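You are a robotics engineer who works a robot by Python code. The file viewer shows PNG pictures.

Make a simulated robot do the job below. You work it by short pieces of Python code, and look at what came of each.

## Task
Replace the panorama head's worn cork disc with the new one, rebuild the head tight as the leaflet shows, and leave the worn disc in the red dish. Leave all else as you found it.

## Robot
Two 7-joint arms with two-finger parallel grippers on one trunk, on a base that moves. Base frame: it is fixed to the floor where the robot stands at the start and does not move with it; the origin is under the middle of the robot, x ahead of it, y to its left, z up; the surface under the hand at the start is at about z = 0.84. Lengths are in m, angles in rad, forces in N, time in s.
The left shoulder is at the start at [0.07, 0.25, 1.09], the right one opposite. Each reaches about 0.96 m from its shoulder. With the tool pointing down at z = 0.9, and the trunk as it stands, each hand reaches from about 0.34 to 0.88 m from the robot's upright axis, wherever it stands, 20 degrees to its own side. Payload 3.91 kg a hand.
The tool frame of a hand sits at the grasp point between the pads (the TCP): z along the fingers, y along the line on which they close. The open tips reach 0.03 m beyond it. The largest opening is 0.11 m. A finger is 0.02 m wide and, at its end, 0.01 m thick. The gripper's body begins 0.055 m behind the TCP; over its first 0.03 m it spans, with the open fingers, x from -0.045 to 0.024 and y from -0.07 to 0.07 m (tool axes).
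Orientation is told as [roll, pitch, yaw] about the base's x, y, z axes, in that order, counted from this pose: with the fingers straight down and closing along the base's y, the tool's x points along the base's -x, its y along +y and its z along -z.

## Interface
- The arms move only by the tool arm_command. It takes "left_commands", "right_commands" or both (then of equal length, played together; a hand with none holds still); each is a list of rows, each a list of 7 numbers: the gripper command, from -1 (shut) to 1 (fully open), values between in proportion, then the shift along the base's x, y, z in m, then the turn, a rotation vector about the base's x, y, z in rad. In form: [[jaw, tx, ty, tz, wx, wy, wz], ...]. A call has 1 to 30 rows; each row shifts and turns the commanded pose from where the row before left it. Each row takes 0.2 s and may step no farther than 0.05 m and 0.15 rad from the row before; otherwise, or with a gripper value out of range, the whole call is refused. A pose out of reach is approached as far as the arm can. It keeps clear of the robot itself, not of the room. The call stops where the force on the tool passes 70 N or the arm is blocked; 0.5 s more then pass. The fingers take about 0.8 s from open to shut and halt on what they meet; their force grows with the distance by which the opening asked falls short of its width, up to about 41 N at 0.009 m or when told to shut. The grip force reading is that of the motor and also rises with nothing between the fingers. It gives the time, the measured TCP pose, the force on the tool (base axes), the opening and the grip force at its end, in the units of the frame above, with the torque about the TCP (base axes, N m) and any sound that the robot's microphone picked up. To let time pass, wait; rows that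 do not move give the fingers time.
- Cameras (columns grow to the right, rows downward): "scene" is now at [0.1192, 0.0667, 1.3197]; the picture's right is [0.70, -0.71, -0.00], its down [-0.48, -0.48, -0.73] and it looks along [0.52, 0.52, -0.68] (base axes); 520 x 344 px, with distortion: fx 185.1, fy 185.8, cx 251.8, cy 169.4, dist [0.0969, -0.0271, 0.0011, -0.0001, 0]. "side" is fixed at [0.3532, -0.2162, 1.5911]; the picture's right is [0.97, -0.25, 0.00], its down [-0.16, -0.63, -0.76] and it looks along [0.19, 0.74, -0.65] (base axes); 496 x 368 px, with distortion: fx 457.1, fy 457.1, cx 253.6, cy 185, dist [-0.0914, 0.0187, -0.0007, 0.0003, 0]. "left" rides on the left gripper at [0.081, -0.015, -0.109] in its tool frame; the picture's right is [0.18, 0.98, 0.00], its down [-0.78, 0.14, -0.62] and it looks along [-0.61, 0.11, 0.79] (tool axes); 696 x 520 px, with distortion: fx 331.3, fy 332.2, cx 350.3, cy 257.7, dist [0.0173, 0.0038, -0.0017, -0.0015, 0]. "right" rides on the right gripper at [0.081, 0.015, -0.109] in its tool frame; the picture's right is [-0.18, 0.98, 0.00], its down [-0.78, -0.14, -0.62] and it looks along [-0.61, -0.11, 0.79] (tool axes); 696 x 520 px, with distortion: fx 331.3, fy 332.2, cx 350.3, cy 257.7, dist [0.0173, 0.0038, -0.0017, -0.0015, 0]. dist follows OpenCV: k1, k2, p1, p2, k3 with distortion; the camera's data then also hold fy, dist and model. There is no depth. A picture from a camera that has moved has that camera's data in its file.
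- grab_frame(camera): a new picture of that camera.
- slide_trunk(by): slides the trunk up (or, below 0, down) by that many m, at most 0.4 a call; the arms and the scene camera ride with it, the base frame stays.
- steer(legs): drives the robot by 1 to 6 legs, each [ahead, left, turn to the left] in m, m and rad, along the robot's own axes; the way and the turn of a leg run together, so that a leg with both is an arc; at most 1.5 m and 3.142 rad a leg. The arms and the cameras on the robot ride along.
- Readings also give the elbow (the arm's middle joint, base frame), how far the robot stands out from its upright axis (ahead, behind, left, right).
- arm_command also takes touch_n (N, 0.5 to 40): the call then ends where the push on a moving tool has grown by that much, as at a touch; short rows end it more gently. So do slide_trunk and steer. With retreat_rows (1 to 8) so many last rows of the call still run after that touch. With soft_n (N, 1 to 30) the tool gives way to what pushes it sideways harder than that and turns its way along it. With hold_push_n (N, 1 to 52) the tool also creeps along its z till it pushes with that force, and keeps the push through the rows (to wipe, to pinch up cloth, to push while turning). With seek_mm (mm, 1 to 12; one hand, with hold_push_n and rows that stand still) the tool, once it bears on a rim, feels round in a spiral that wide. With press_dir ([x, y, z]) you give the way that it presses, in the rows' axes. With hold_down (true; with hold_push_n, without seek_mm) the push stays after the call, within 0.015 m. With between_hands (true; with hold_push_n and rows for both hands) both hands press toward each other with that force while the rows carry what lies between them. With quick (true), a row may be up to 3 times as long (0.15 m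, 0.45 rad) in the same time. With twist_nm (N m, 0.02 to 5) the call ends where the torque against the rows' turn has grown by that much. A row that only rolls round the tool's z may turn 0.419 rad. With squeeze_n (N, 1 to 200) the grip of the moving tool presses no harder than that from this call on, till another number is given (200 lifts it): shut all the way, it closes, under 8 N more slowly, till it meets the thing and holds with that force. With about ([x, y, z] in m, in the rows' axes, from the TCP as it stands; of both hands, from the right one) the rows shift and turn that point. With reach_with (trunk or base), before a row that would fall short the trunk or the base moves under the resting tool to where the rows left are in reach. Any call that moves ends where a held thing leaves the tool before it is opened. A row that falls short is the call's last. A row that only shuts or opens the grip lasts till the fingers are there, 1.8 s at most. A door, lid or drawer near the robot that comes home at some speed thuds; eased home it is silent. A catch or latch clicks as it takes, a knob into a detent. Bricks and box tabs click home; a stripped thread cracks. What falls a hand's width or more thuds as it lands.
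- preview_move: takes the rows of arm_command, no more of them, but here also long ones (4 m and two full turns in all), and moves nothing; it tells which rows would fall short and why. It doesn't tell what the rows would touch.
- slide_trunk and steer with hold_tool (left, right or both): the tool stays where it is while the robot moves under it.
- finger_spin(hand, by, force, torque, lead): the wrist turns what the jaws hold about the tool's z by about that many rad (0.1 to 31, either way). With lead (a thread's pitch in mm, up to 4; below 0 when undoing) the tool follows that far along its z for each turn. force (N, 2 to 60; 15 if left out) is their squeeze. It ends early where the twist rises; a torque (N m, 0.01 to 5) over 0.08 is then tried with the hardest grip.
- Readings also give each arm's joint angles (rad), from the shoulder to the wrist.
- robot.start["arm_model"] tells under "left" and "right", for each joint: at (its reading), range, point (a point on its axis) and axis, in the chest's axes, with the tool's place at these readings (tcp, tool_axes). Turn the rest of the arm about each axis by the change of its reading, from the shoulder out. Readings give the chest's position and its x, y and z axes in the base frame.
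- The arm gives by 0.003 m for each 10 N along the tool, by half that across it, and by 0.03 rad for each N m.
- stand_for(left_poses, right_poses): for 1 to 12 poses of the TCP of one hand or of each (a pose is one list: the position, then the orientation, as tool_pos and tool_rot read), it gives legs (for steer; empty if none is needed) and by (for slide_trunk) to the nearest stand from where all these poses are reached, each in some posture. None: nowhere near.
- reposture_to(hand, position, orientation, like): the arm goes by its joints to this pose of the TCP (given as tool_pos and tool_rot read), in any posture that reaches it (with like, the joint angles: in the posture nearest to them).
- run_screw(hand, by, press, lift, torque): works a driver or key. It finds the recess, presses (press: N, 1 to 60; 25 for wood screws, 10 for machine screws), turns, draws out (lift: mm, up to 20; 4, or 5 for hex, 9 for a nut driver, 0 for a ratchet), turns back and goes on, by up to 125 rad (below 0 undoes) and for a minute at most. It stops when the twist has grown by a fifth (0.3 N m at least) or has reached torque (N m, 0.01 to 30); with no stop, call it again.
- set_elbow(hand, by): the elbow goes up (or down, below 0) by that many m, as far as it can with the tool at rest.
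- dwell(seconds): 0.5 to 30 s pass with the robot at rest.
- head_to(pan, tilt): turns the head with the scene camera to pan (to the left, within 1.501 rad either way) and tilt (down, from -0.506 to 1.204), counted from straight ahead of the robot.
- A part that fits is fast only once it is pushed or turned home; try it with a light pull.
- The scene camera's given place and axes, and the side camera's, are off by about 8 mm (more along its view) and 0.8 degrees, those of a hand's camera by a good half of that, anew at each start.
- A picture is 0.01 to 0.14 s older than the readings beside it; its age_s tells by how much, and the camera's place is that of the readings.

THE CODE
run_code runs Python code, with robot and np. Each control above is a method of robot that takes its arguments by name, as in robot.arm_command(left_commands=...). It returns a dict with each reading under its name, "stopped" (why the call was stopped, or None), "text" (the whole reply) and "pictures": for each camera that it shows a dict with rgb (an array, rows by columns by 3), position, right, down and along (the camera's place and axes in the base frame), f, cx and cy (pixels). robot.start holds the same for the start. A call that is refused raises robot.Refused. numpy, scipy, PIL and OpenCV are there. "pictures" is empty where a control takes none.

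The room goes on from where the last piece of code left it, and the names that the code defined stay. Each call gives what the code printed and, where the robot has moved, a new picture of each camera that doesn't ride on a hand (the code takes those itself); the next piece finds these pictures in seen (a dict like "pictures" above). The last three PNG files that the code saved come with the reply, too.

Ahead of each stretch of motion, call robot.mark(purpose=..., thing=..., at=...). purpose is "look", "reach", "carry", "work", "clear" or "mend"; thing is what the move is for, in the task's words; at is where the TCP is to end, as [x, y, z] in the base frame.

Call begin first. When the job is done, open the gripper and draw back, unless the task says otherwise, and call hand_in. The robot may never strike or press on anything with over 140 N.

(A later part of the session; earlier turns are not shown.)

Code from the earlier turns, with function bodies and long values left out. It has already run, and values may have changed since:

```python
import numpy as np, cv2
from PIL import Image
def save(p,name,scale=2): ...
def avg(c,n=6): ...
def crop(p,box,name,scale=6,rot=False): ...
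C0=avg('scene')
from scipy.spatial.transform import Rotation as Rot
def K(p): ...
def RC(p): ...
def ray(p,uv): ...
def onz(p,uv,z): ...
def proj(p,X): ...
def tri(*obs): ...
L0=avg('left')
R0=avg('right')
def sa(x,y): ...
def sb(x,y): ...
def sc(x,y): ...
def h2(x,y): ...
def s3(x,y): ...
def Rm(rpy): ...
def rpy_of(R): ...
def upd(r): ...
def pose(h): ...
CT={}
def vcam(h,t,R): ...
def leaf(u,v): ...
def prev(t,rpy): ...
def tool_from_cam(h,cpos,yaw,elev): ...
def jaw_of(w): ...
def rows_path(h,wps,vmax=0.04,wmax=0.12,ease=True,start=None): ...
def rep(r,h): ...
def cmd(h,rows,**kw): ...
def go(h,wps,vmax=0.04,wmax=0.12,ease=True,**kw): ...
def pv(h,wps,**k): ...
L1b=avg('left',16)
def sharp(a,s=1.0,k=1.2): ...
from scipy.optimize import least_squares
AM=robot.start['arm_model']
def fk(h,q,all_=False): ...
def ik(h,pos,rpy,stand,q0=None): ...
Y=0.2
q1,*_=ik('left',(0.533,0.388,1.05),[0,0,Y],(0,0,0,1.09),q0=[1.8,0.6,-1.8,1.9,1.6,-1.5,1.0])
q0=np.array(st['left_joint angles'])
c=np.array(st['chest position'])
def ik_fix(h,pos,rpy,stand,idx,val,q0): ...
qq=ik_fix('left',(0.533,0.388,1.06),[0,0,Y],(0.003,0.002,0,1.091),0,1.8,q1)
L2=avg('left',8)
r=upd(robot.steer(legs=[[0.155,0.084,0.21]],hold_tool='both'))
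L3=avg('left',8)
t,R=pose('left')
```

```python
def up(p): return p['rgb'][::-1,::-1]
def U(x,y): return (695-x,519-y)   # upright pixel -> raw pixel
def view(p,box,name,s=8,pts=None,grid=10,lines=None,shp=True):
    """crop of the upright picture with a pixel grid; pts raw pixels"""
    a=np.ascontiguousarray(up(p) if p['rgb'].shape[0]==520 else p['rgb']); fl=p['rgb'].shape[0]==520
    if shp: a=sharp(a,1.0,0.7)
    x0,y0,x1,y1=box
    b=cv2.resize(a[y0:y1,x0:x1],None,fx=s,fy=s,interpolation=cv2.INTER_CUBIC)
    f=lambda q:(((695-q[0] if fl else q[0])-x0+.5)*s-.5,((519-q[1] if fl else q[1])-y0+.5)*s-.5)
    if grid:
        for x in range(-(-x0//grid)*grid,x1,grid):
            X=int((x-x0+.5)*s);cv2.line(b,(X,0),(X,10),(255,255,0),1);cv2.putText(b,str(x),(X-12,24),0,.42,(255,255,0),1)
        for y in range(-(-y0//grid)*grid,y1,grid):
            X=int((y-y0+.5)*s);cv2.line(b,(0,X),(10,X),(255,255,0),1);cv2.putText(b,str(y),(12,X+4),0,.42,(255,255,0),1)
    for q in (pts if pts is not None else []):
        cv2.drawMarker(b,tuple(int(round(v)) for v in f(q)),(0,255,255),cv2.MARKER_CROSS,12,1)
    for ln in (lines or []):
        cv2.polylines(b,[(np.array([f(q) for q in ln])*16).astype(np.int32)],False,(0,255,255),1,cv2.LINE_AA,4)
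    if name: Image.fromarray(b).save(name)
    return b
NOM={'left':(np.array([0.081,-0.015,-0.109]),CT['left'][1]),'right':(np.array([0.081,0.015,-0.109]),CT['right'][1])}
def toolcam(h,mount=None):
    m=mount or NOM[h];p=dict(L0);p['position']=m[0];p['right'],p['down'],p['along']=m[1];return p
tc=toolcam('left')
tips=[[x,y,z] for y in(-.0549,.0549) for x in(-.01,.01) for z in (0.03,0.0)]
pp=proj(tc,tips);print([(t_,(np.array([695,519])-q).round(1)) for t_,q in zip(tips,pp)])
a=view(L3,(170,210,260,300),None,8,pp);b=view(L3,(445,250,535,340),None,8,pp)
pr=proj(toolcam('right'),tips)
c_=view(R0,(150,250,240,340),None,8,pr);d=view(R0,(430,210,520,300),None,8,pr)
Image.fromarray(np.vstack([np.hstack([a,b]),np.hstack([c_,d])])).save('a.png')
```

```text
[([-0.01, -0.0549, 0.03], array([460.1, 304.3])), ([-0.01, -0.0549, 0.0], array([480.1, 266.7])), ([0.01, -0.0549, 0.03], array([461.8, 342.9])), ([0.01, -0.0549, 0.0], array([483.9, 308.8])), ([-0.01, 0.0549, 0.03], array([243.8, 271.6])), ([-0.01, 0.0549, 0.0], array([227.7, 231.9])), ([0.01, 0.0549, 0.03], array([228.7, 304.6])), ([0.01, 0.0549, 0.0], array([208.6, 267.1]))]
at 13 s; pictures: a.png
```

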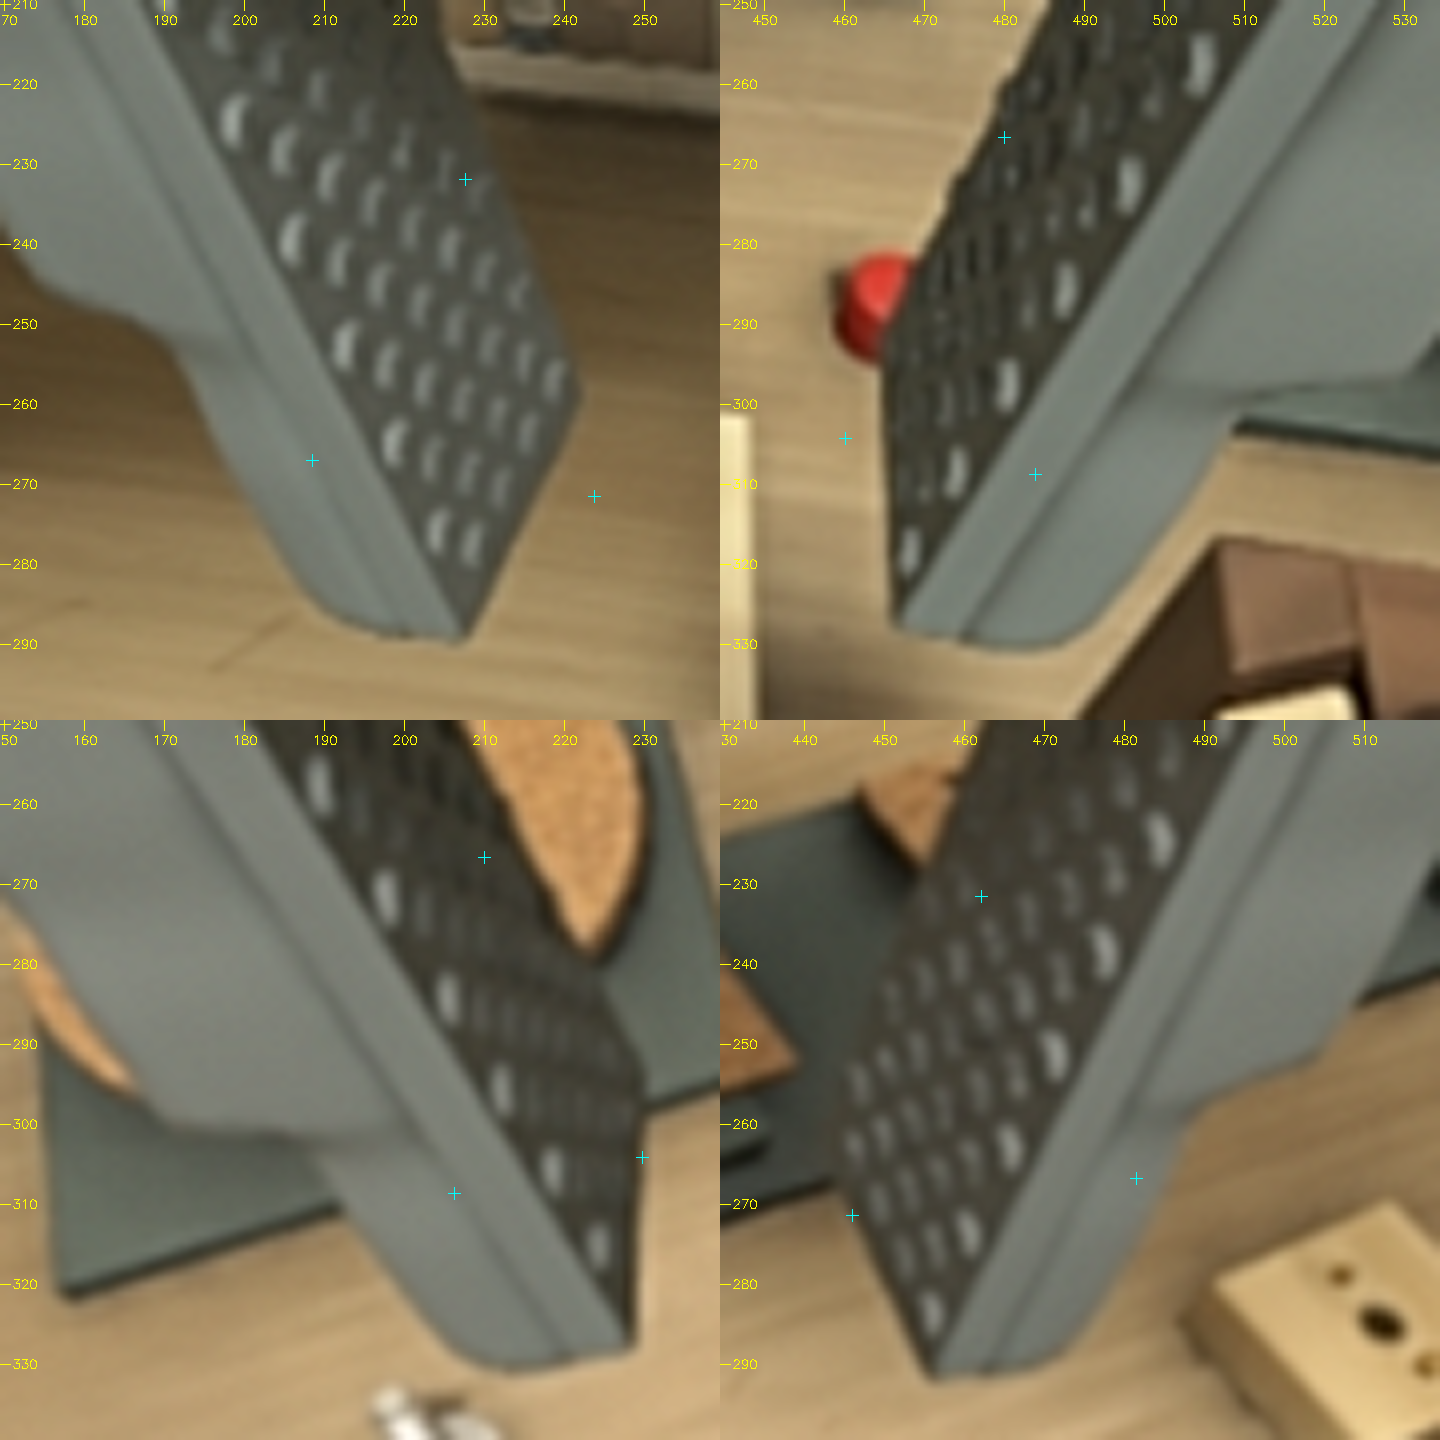

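```python
def ony(p,uv,y):
    d=ray(p,uv);o=np.array(p['position']);return o+d*(y-o[1])/d[1]
TIP={'left':[(.0549,(227.5,290.3)),(.0549,(242.5,259)),(-.0549,(466.0,327.8)),(-.0549,(464.6,292.5))],
     'right':[(.0549,(228.8,328.3)),(.0549,(230.2,294)),(-.0549,(455.6,291.8)),(-.0549,(442.0,260.5))]}
for h in TIP:
    for y,uv in TIP[h]: print(h,ony(toolcam(h),U(*uv),y))
view(L3,(230,260,470,500),'a.png',6)
view(L0,(390,230,660,460),'b.png',5.5)
view(L2,(230,260,470,500),'c.png',6)
```

```text
left [0.0064 0.0549 0.0228]
left [-0.0128  0.0549  0.023 ]
left [ 0.0063 -0.0549  0.0227]
left [-0.0117 -0.0549  0.0221]
right [0.003  0.0549 0.0298]
right [-0.0158  0.0549  0.0299]
right [ 0.0028 -0.0549  0.0298]
right [-0.0165 -0.0549  0.029 ]
at 13 s; pictures: a.png, b.png, c.png
```

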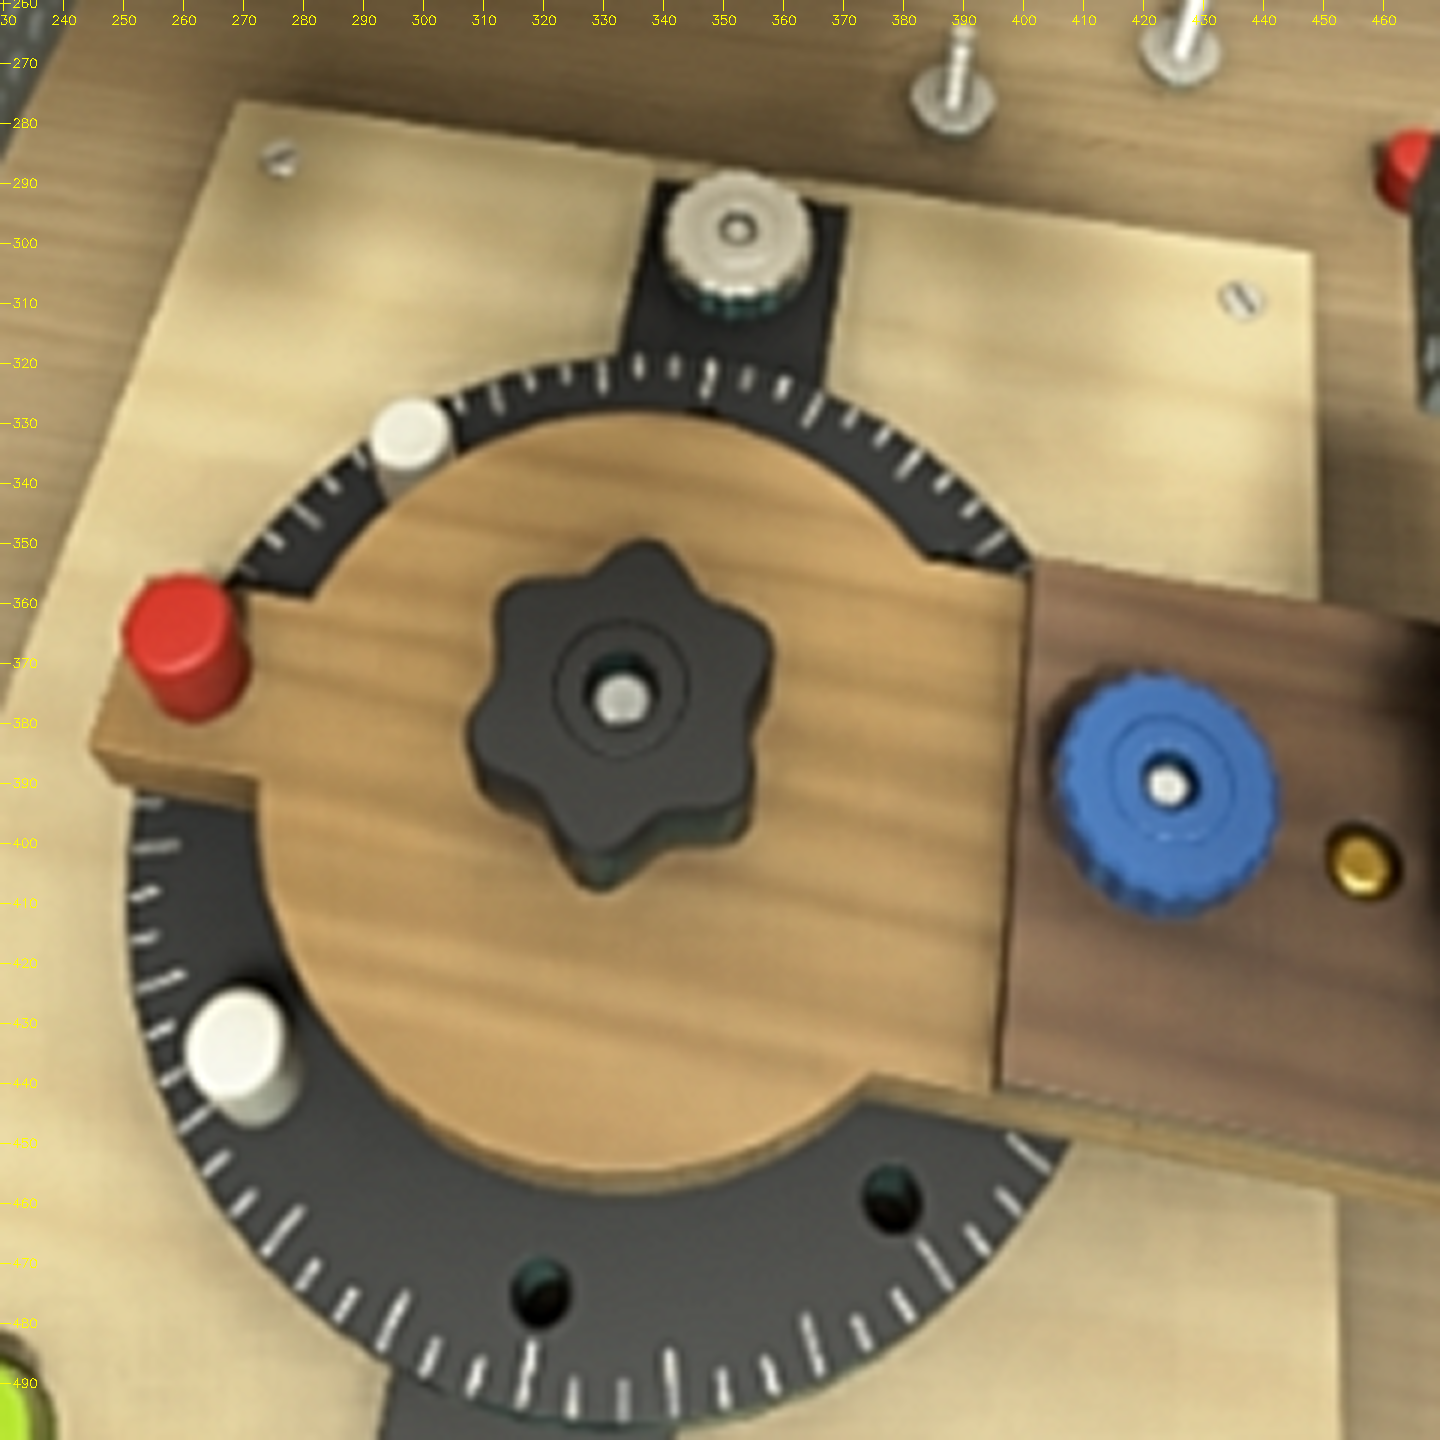

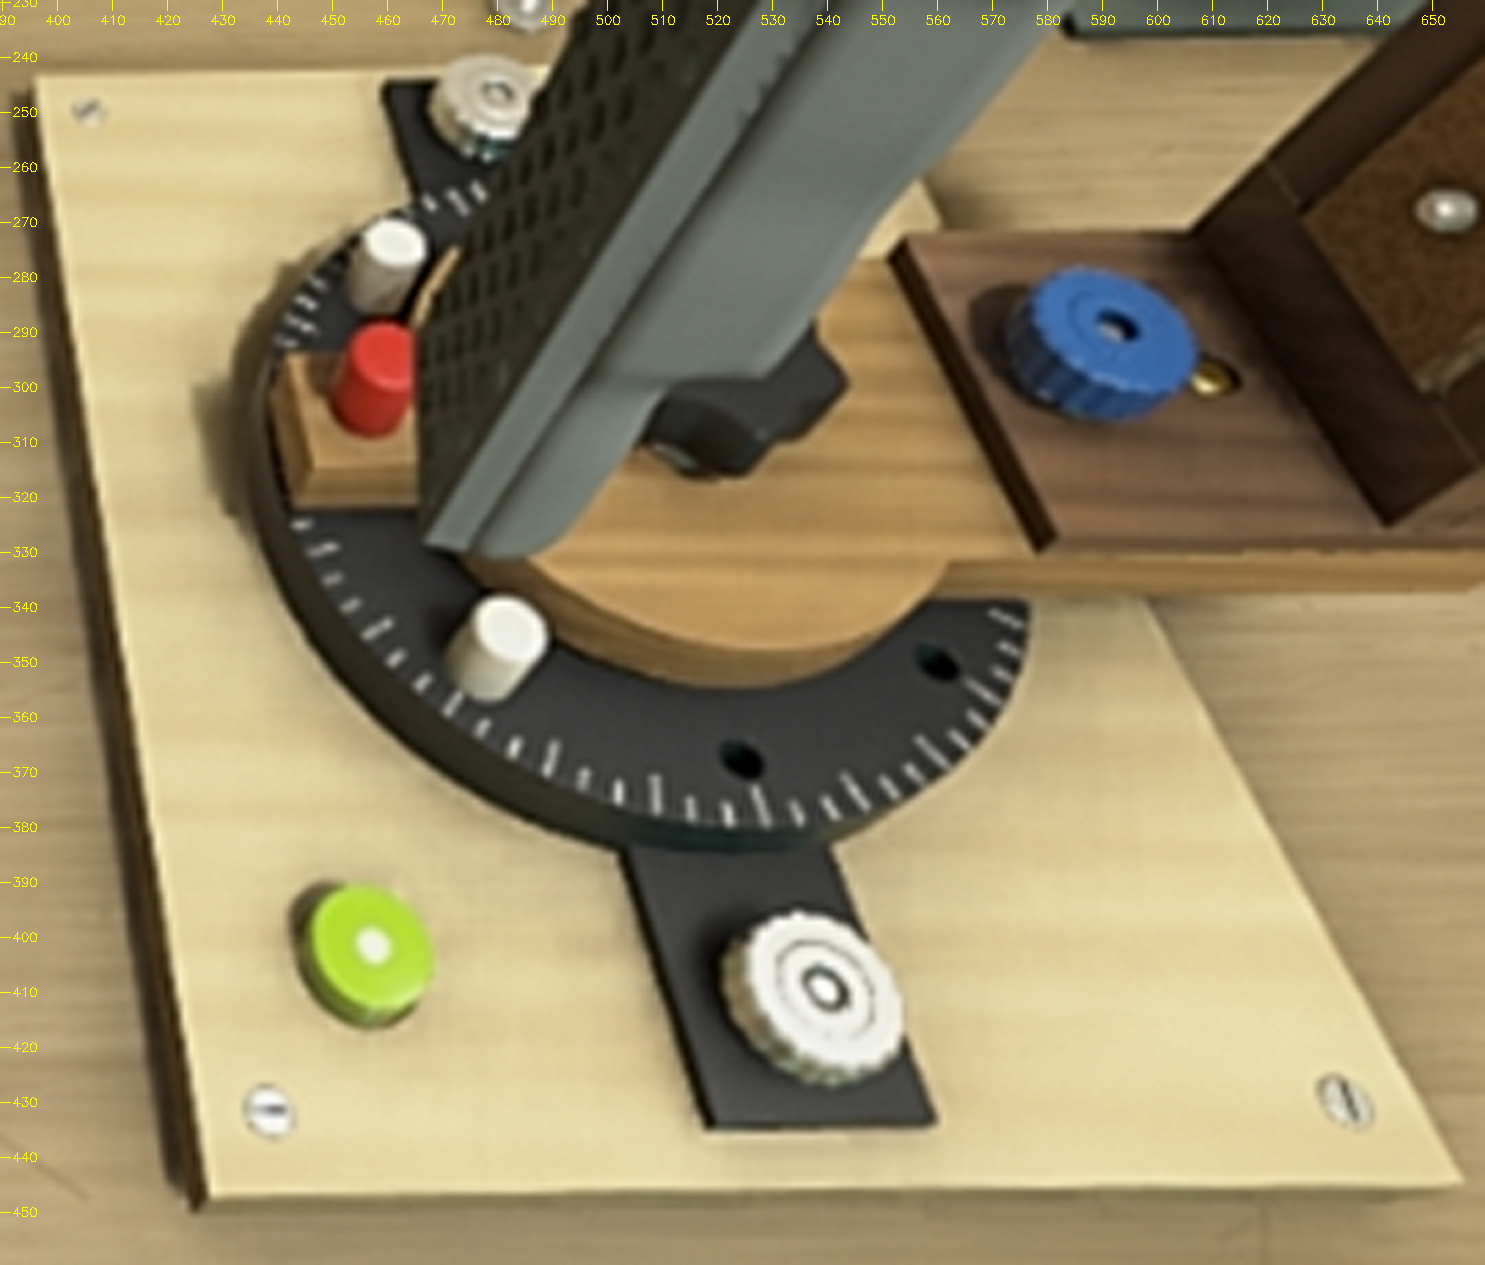

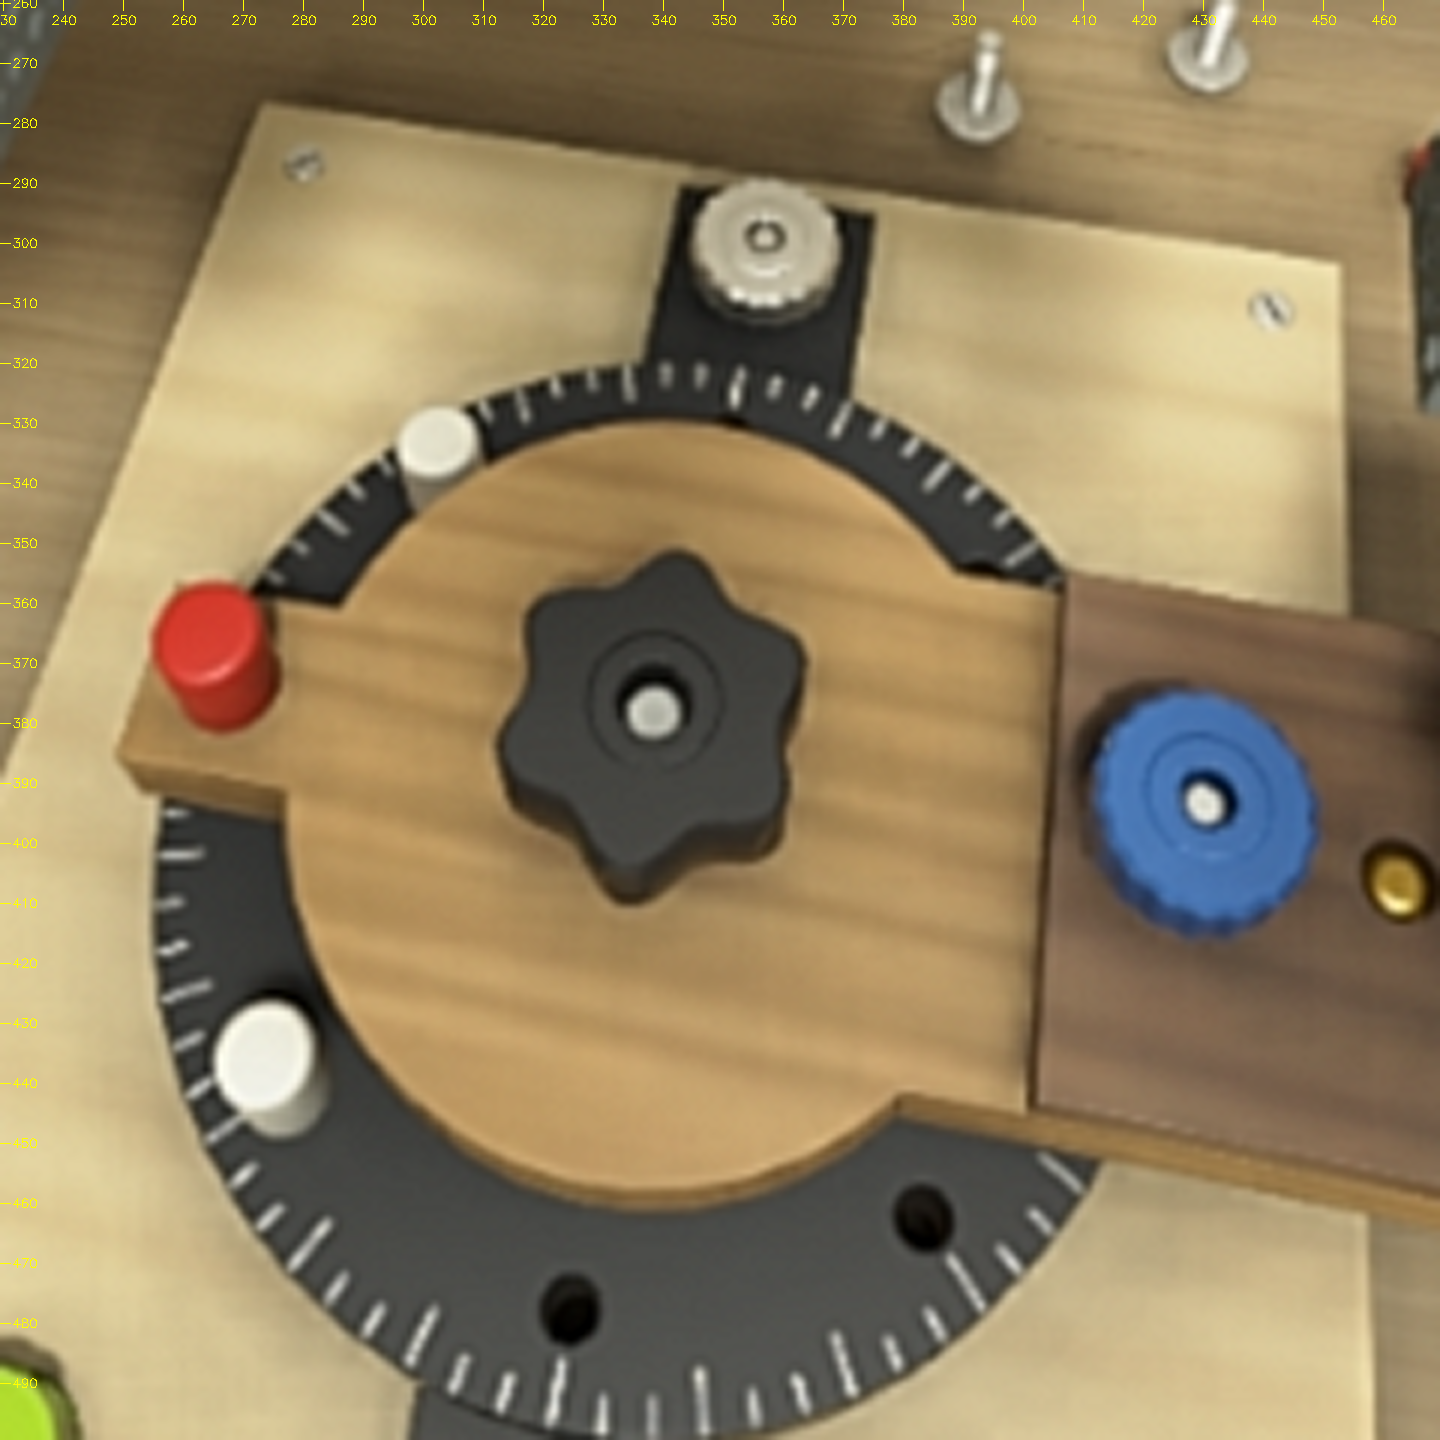

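```python
# which is steadier: the camera's given pose or the TCP reading?  compare L2 -> L3
g2=cv2.cvtColor(L2['rgb'],cv2.COLOR_RGB2GRAY);g3=cv2.cvtColor(L3['rgb'],cv2.COLOR_RGB2GRAY)
lm={'scrBL':((280.0,286.7),.861),'scrBR':((441.3,311.2),.861),'h180':((324.5,477.8),.877),'h225':((383.3,462.5),.877),'stud':((338.3,378.3),.917),'blue':((430.2,393.3),.917),'nutB':((357,299),.88)}
def nomcam(h,tcp,mount=None):
    m=mount or NOM[h];t,R=tcp;p=dict(L0);p['position']=t+R@m[0];p['right'],p['down'],p['along']=m[1]@R.T;return p
for n,(uv,z) in lm.items():
    a=np.array([[U(*uv)]],np.float32);b,_,_=cv2.calcOpticalFlowPyrLK(g2,g3,a,a+np.float32([5,1.5]),winSize=(15,15),maxLevel=1,flags=cv2.OPTFLOW_USE_INITIAL_FLOW)
    X=onz(L2,a[0,0],z);X2=onz(nomcam('left',L2['tcp']),a[0,0],z)
    print(n,(proj(L3,X)[0]-b[0,0]).round(2),(proj(nomcam('left',L3['tcp']),X2)[0]-b[0,0]).round(2),X)
C1=avg('scene',8);S1=avg('side',8);R1=avg('right',8);R1['tcp']=pose('right')
view(L3,(200,150,510,270),'a.png',5)
view(L1b,(200,430,560,520),'b.png',4.3)
view(L0,(240,160,520,260),'c.png',5.5)
```

```text
scrBL [-29.56  -4.02] [-30.56  -3.92] [0.6209 0.5005 0.861 ]
scrBR [ 0.52 -0.22] [-0.23 -0.36] [0.6566 0.3275 0.861 ]
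h180 [ 1.57 -0.39] [0.41 0.1 ] [0.476  0.3814 0.877 ]
h225 [ 1.31 -0.59] [ 0.29 -0.24] [0.5013 0.344  0.877 ]
stud [ 1.37 -0.44] [ 0.09 -0.21] [0.5343 0.3936 0.917 ]
blue [ 1.01 -0.69] [-0.07 -0.57] [0.5494 0.3269 0.917 ]
nutB [ 0.84 -0.43] [-0.13 -0.44] [0.6265 0.4116 0.88  ]
at 13 s; pictures: a.png, b.png, c.png
```

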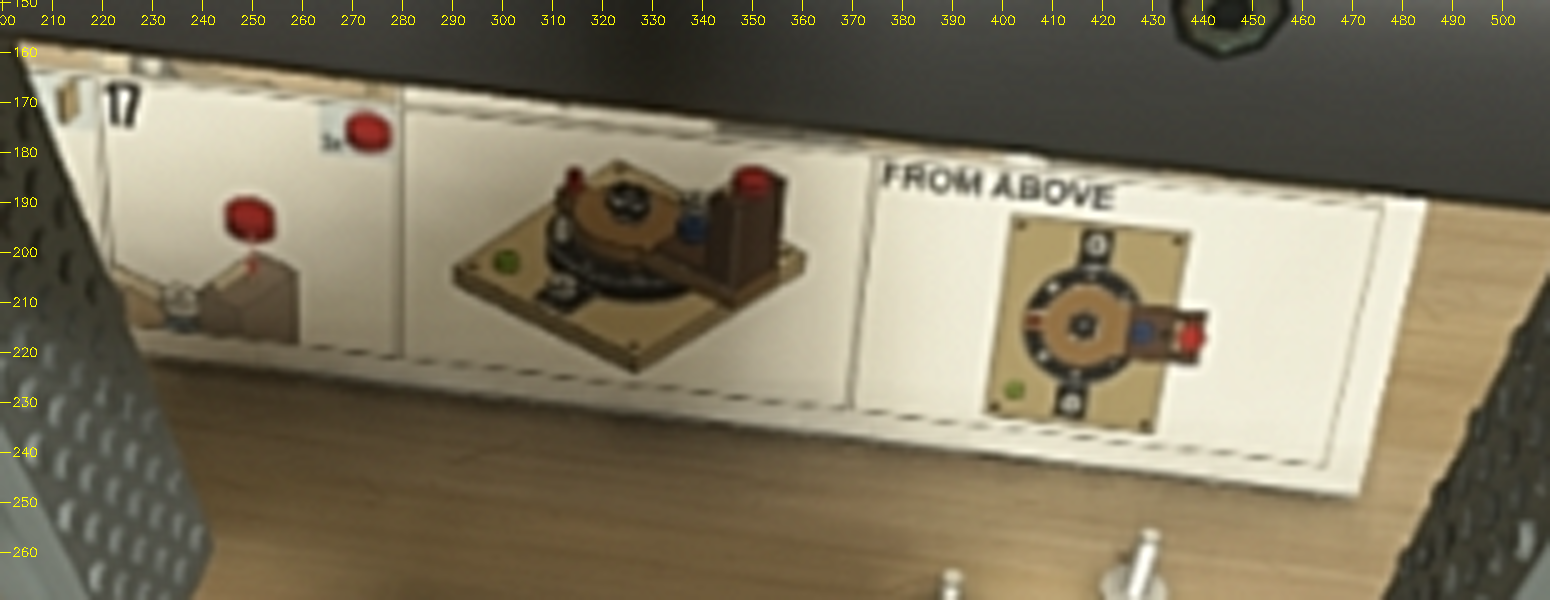

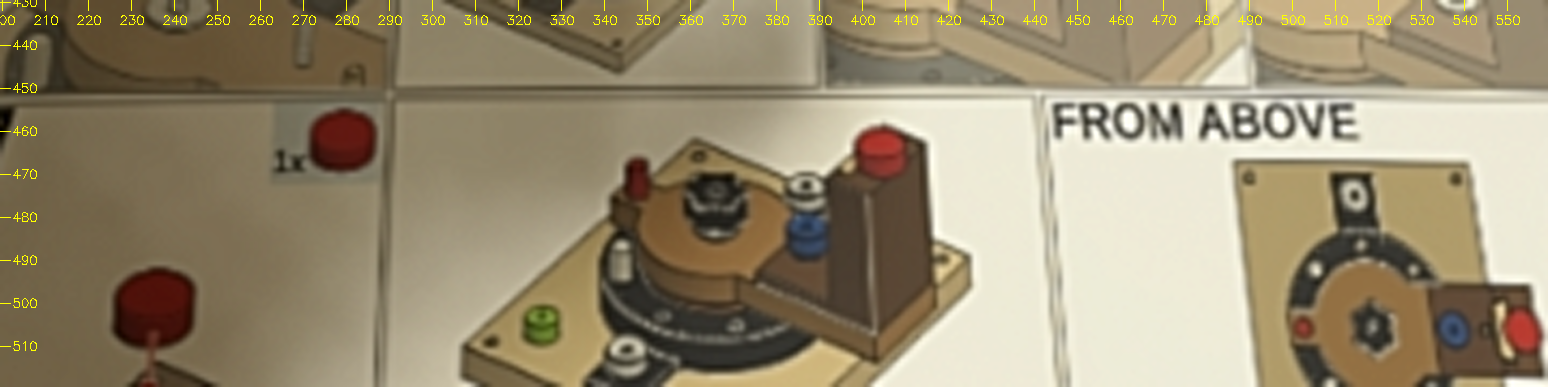

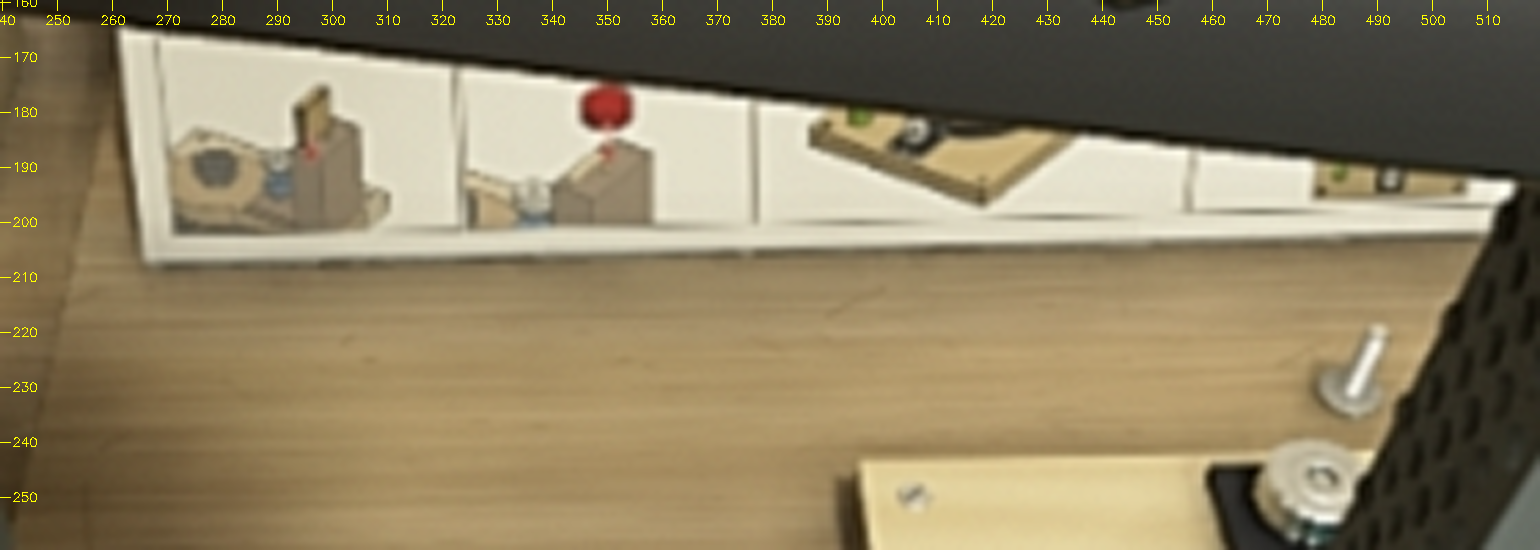

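```python
L0['tcp']=(np.array(robot.start['left_tool_pos']),Rm(robot.start['left_tool_rot']))
R0['tcp']=(np.array(robot.start['right_tool_pos']),Rm(robot.start['right_tool_rot']))
L1b['tcp']=(np.array([0.6661,0.4963,1.0909]),Rm([0.131,-0.646,-0.024]))
VIEWS={}   # name -> (hand, picture, {landmark: raw pixel})
def addv(name,h,p,box,s,d):
    o=VIEWS.setdefault(name,(h,p,{}))[2]
    for k,(X,Y_) in d.items(): o[k]=np.array(U(box[0]+X/s-.5,box[1]+Y_/s-.5))
addv('L3','left',L3,(230,260),6,dict(scrBL=(280,160),scrBR=(1241,300),cBL=(236,99),cBR=(1313,252),nutB=(738,230),stopB=(410,434),stopF=(235,1041),pin=(179,625),stud=(622,698),knob=(621,689),blue=(1170,778),dowel=(1361,863),h180=(541,1293),h225=(892,1199),tail=(89,748),junc=(868,1075),footF=(1003,1087),footB=(1035,555)))
addv('L2','left',L2,(230,260),6,dict(scrBL=(304,163),scrBR=(1271,310),cBL=(262,101),cBR=(1342,263),nutB=(765,237),stopB=(438,442),stopF=(264,1053),pin=(208,633),stud=(654,712),knob=(654,702),blue=(1209,796),dowel=(1398,882),h180=(571,1309),h225=(923,1218),tail=(116,757),junc=(900,1093),footF=(1037,1105),footB=(1069,571)))
addv('L0','left',L0,(390,230),5.5,dict(scrBL=(89,111),cBL=(36,76),nutB=(497,93),stopB=(395,243),stopF=(511,630),pin=(385,356),blue=(1118,325),dowel=(1211,378),h180=(741,760),h225=(937,663),tail=(314,469),junc=(950,561),footF=(1058,536),footB=(907,238),green=(373,945)))
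addv('L2','left',L2,(150+66,220),4.5,dict(green=(41,1282)))
addv('L3','left',L3,(150+66,220),4.5,dict(green=(22,1272)))
addv('L3','left',L3,(200,150),5,dict(l17=(250,219),li17=(368,132),lgreen=(507,262),aknob=(1083,324),ared=(1190,337),anut=(1097,245),agreen=(1015,390),aTL=(1011,213),apin=(1034,321),lBR=(1360,495)))
addv('L1','left',L1b,(200,430),4.3,dict(l17=(154,307),li17=(343,140),lgreen=(541,325),aknob=(1373,327),anut=(1355,194),aTL=(1233,160),apin=(1303,328),ared=(1521,328)))
addv('L0','left',L0,(240,160),5.5,dict(l17=(606,106),lgreen=(860,115),agreen=(1340,173)))
addv('R0','right',R0,(0,190),5,dict(aknob=(170,431),anut=(118,352),agreen=(143,522),ared=(305,397),lBR=(610,465),scrBR=(314,906),cBR=(389,831)))
SAMEZ=[['scrBL','scrBR'],['cBL','cBR'],['h180','h225'],['stopB','stopF'],['tail','junc'],['footF','footB']]
SAMEXY=[['stud','knob']]
KNOWNZ={}
def fastproj(pos,M,X,fs=1.0):
    c=(X-pos)@M.T;x=c[:,0]/c[:,2];y=c[:,1]/c[:,2];r2=x*x+y*y;k1,k2,p1,p2,_=L0['dist'];g=1+k1*r2+k2*r2*r2
    return np.c_[331.3*fs*(x*g+2*p1*x*y+p2*(r2+2*x*x))+350.3,332.2*fs*(y*g+p1*(r2+2*y*y)+2*p2*x*y)+257.7]
MOUNT={};LM={};VP={}
def BA(verbose=True,ztip_sd=0.002):
    names=sorted({k for v in VIEWS.values() for k in v[2]})
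    cnt={k:sum(k in v[2] for v in VIEWS.values()) for k in names};names=[k for k in names if cnt[k]>1 or k in KNOWNZ]
    X0=[]
    for k in names:
        ob=[(nomcam(v[0],v[1]['tcp']),v[2][k]) for v in VIEWS.values() if k in v[2]]
        if k in LM: X0.append(LM[k]);continue
        base=max(np.linalg.norm(a[0]['position']-ob[0][0]['position']) for a in ob)
        X0.append(tri(*ob)[0] if base>0.03 else onz(*ob[0],0.9))
    vn=list(VIEWS);nv=len(vn);ix={k:i for i,k in enumerate(names)}
    def unpack(x):
        m={h:(NOM[h][0]+x[6*i:6*i+3],Rot.from_rotvec(x[6*i+3:6*i+6]).as_matrix()@NOM[h][1]) for i,h in enumerate(('left','right'))}
        return m,x[12:14],x[14:14+6*nv].reshape(nv,6),x[14+6*nv:].reshape(-1,3)
    def f(x,det=False):
        m,tp,dv,X=unpack(x);r=[x[0:3]/.005,x[3:6]/.008,x[6:9]/.005,x[9:12]/.008,[(tp[0]-.0095)/.001,(tp[1]-.03)/ztip_sd],(dv[:,:3]/.0004).ravel(),(dv[:,3:]/.001).ravel()];D={}
        for h in TIP:
            P_=np.array([[s*tp[0],y,tp[1]] for (y,_),s in zip(TIP[h],(1,-1,1,-1))]);e=fastproj(*m[h],P_)-np.array([U(*uv) for _,uv in TIP[h]]);r.append(e.ravel()/.6);D['tip'+h]=e
        for j,n in enumerate(vn):
            h,p,o=VIEWS[n];t,R=p['tcp'];R=Rot.from_rotvec(dv[j,3:]).as_matrix()@R;t=t+dv[j,:3];ks=[k for k in o if k in ix]
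            if not ks: continue
            e=fastproj(t+R@m[h][0],m[h][1]@R.T,X[[ix[k] for k in ks]])-np.array([o[k] for k in ks]);r.append(e.ravel()/.4);D[n]=dict(zip(ks,e))
        for g in SAMEZ:
            g=[k for k in g if k in ix];r.append([(X[ix[k],2]-X[ix[g[0]],2])/.0002 for k in g[1:]])
        for g in SAMEXY:
            g=[k for k in g if k in ix]
            for k in g[1:]: r.append((X[ix[k],:2]-X[ix[g[0]],:2])/.0002)
        for k,(z,sd) in KNOWNZ.items():
            if k in ix: r.append([(X[ix[k],2]-z)/sd])
        return D if det else np.concatenate(r)
    x0=np.r_[np.zeros(12),.0095,.03,np.zeros(6*nv),np.ravel(X0)]
    s=least_squares(f,x0,loss='soft_l1',f_scale=2.,x_scale=.001)
    m,tp,dv,X=unpack(s.x);MOUNT.update(m);LM.update(zip(names,X));sd=np.sqrt(np.diag(np.linalg.pinv(s.jac.T@s.jac)))
    for j,n in enumerate(vn):
        t,R=VIEWS[n][1]['tcp'];VP[n]=nomcam(VIEWS[n][0],(t+dv[j,:3],Rot.from_rotvec(dv[j,3:]).as_matrix()@R),m[VIEWS[n][0]])
    print('cost',round(s.cost,1),'L',s.x[:6],'sd',sd[:6]);print('R',s.x[6:12],'sd',sd[6:12],'tip',tp,sd[12:14])
    D=f(s.x,True)
    for n in vn:
        if n in D: print(n,'dv',(dv[vn.index(n)]*1000).round(1),'rms',np.sqrt(np.mean(np.array(list(D[n].values()))**2)).round(2),{k:e.round(1).tolist() for k,e in D[n].items() if abs(e).max()>1})
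    if verbose:
        print(D['tipleft'].round(1).tolist(),D['tipright'].round(1).tolist())
        for i,k in enumerate(names):
            if verbose is True or k in verbose: print(k,X[i],(sd[14+6*nv+3*i:][:3]*1000).round(1))
BA()
```

```text
cost 21.3 L [ 0.0036 -0.0004  0.0066  0.0042 -0.0019 -0.0002] sd [0.0005 0.0004 0.0011 0.0033 0.0022 0.0016]
R [ 0.0061 -0.0011 -0.0011 -0.0051 -0.0053 -0.0028] sd [0.0007 0.0006 0.0012 0.0045 0.003  0.0024] tip [0.0095 0.0291] [0.0001 0.001 ]
L3 dv [-0.2 -0.2  0.1  0.1  0.3 -1.5] rms 0.14 {}
L2 dv [ 0.  -0.2 -0.  -0.3 -0.1  0.7] rms 0.09 {}
L0 dv [ 0.2  0.2  0.   0.1 -0.4  0.7] rms 0.27 {}
L1 dv [-0.   0.1 -0.1  0.3  0.1 -0.1] rms 0.07 {}
R0 dv [-0.   0.1  0.  -0.   0.   0.2] rms 0.16 {}
[[-0.2, 0.0], [0.1, -0.3], [-0.2, -0.3], [0.3, 0.7]] [[0.0, 0.1], [0.0, 0.4], [-0.1, 0.3], [-0.0, -1.0]]
aTL [0.7738 0.4042 0.8986] [1.8 0.7 1.8]
agreen [0.7546 0.3928 0.8598] [1.3 0.7 1.6]
aknob [0.7664 0.3805 0.8761] [1.3 0.7 1.5]
anut [0.7763 0.3825 0.8934] [1.3 0.7 1.5]
apin [0.7641 0.3924 0.8751] [1.7 0.7 1.9]
ared [0.772  0.3549 0.8758] [1.2 0.7 1.5]
blue [0.5434 0.3276 0.9234] [0.7 0.5 1.5]
cBL [0.6271 0.5142 0.8574] [1.  0.8 1.4]
cBR [0.6676 0.3179 0.8574] [1.  0.6 1.4]
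dowel [0.5483 0.3021 0.9066] [0.7 0.6 1.7]
footB [0.5714 0.3492 0.9069] [0.8 0.5 1.5]
footF [0.5088 0.3364 0.9069] [0.6 0.5 1.5]
green [0.4332 0.4419 0.8663] [0.7 0.6 1.5]
h180 [0.4734 0.3806 0.8761] [0.6 0.5 1.5]
h225 [0.4983 0.3438 0.8762] [0.7 0.5 1.5]
junc [0.5057 0.351  0.8988] [0.6 0.5 1.4]
knob [0.5294 0.3919 0.9229] [ 5.9  2.9 18.4]
l17 [0.7229 0.5936 0.8787] [1.4 0.9 1.9]
lBR [0.765  0.3039 0.8444] [1.4 0.8 1.7]
lgreen [0.7363 0.5257 0.8749] [1.5 0.7 1.9]
li17 [0.7418 0.5645 0.9011] [2.3 1.3 2.6]
nutB [0.6234 0.4114 0.8761] [1.  0.6 1.6]
pin [0.5191 0.4494 0.9149] [0.6 0.5 1.4]
scrBL [0.6183 0.5003 0.8567] [1.  0.7 1.5]
scrBR [0.654  0.3277 0.8567] [1.  0.6 1.5]
stopB [0.5622 0.4406 0.8936] [0.8 0.5 1.3]
stopF [0.4818 0.4243 0.8936] [0.6 0.5 1.3]
stud [0.5294 0.3919 0.9196] [ 5.9  2.9 18.7]
tail [0.5045 0.4582 0.8987] [0.6 0.6 1.4]
at 13 s; pictures: none, as the robot has not moved
```

```python
AX=np.array([0.5303,0.3922])
def shot(h,n=6):
    p=avg(h,n);p['tcp']=pose(h);return p
def cam(h,p): return nomcam(h,p['tcp'],MOUNT[h])
robot.mark(purpose='reach',thing='star knob',at=[0.5303,0.3922,0.934])
go('left',[([*AX,0.972],[0,0,Y],jaw_of(0.066))],vmax=0.03)
L4=shot('left');c4=cam('left',L4)
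ks=['scrBL','scrBR','cBL','cBR','nutB','stopB','stopF','pin','blue','dowel','h180','h225','tail','junc','footF','footB']
view(L4,(150,200,540,520),'a.png',4,proj(c4,[LM[k] for k in ks]+[[*AX,0.92]]))
```

```text
t 14.0 stop None | pos [0.5294, 0.3938, 0.9702] rot [0.002, 0.002, 0.193] F [0.0, 0.1, 0.4] T [0.0, 0.01, -0.02] w 0.066 gf 0.0
    left joints allow a turn about the tool's z of: [4.189, -1.745]
at 14 s; pictures: scene, side, a.png
```

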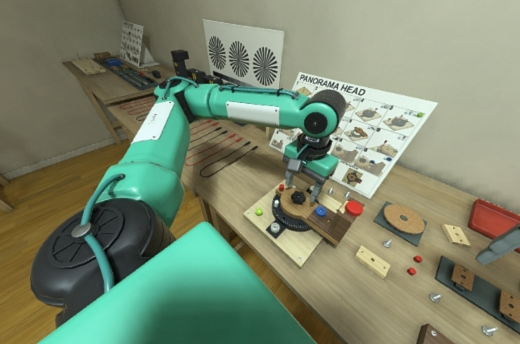

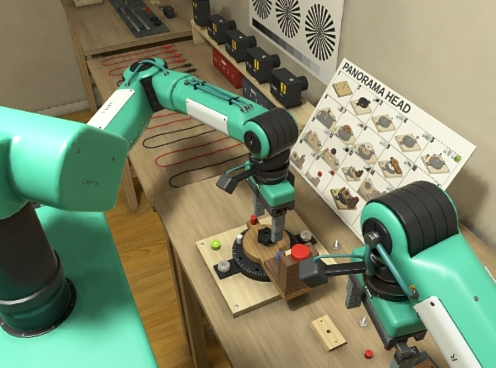

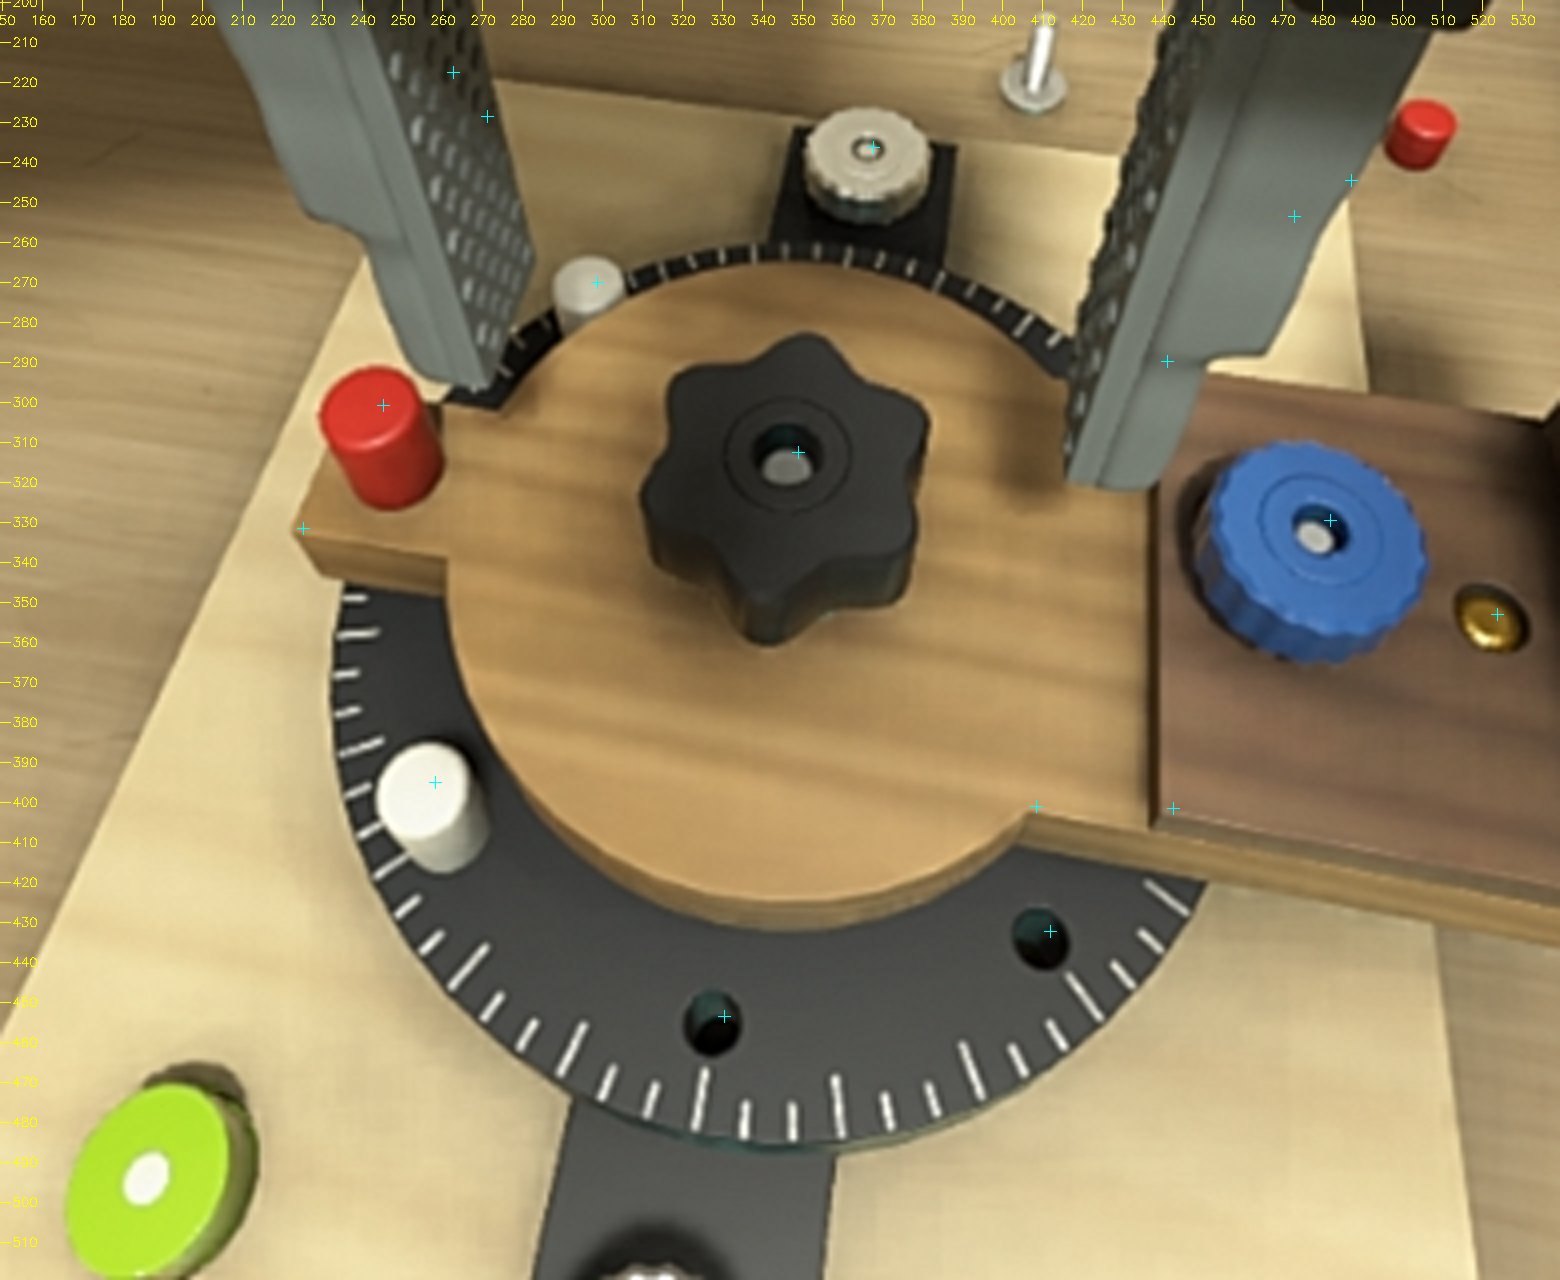

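```python
def given_tcp(h,p):
    R=RC(p).T@NOM[h][1];U_,_,V=np.linalg.svd(R);R=U_@V
    return np.array(p['position'])-R@NOM[h][0],R
for n,(h,p,o) in VIEWS.items():
    g=given_tcp(h,p);print(n,p['tcp'][0],g[0],((g[0]-p['tcp'][0])*1000).round(1),(Rot.from_matrix(g[1]@p['tcp'][1].T).as_rotvec()*1000).round(1))
g=given_tcp('left',L4);print('L4',L4['tcp'][0],g[0],rpy_of(g[1]))
r=upd(robot.dwell(seconds=0.5)) if False else None
addv('L4','left',L4,(150,200),4,dict(nutB=(868,149),stopB=(589,283),stopF=(424,790),pin=(370,407),knob=(787,454),stud=(787,466),blue=(1321,529),dowel=(1491,619),h180=(712,1024),h225=(1041,939),tail=(292,531),junc=(1026,810),footF=(1163,815),green=(146,1178)))
print(robot.grab_frame(camera='left')['text'])
```

```text
L3 [0.5329 0.3834 1.0617] [0.5337 0.3827 1.0603] [ 0.8 -0.7 -1.4] [-0.4  1.2 -1. ]
L2 [0.5332 0.3879 1.0613] [0.5332 0.3882 1.0603] [ 0.   0.3 -1. ] [-1.7  0.4  0.2]
L0 [0.41   0.5438 1.0895] [0.4109 0.5433 1.0872] [ 0.9 -0.5 -2.3] [ 0.  0. -0.]
L1 [0.6661 0.4963 1.0909] [0.6669 0.4976 1.0906] [ 0.8  1.3 -0.3] [ 0.6  0.9 -0.8]
R0 [0.5749 0.0576 1.0745] [0.5746 0.0582 1.075 ] [-0.3  0.6  0.5] [ 0. -0. -0.]
L4 [0.5294 0.3938 0.9702] [0.5313 0.3926 0.9697] [0.0013 0.0037 0.1945]
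taken
at 14 s; pictures: none, as the robot has not moved
```

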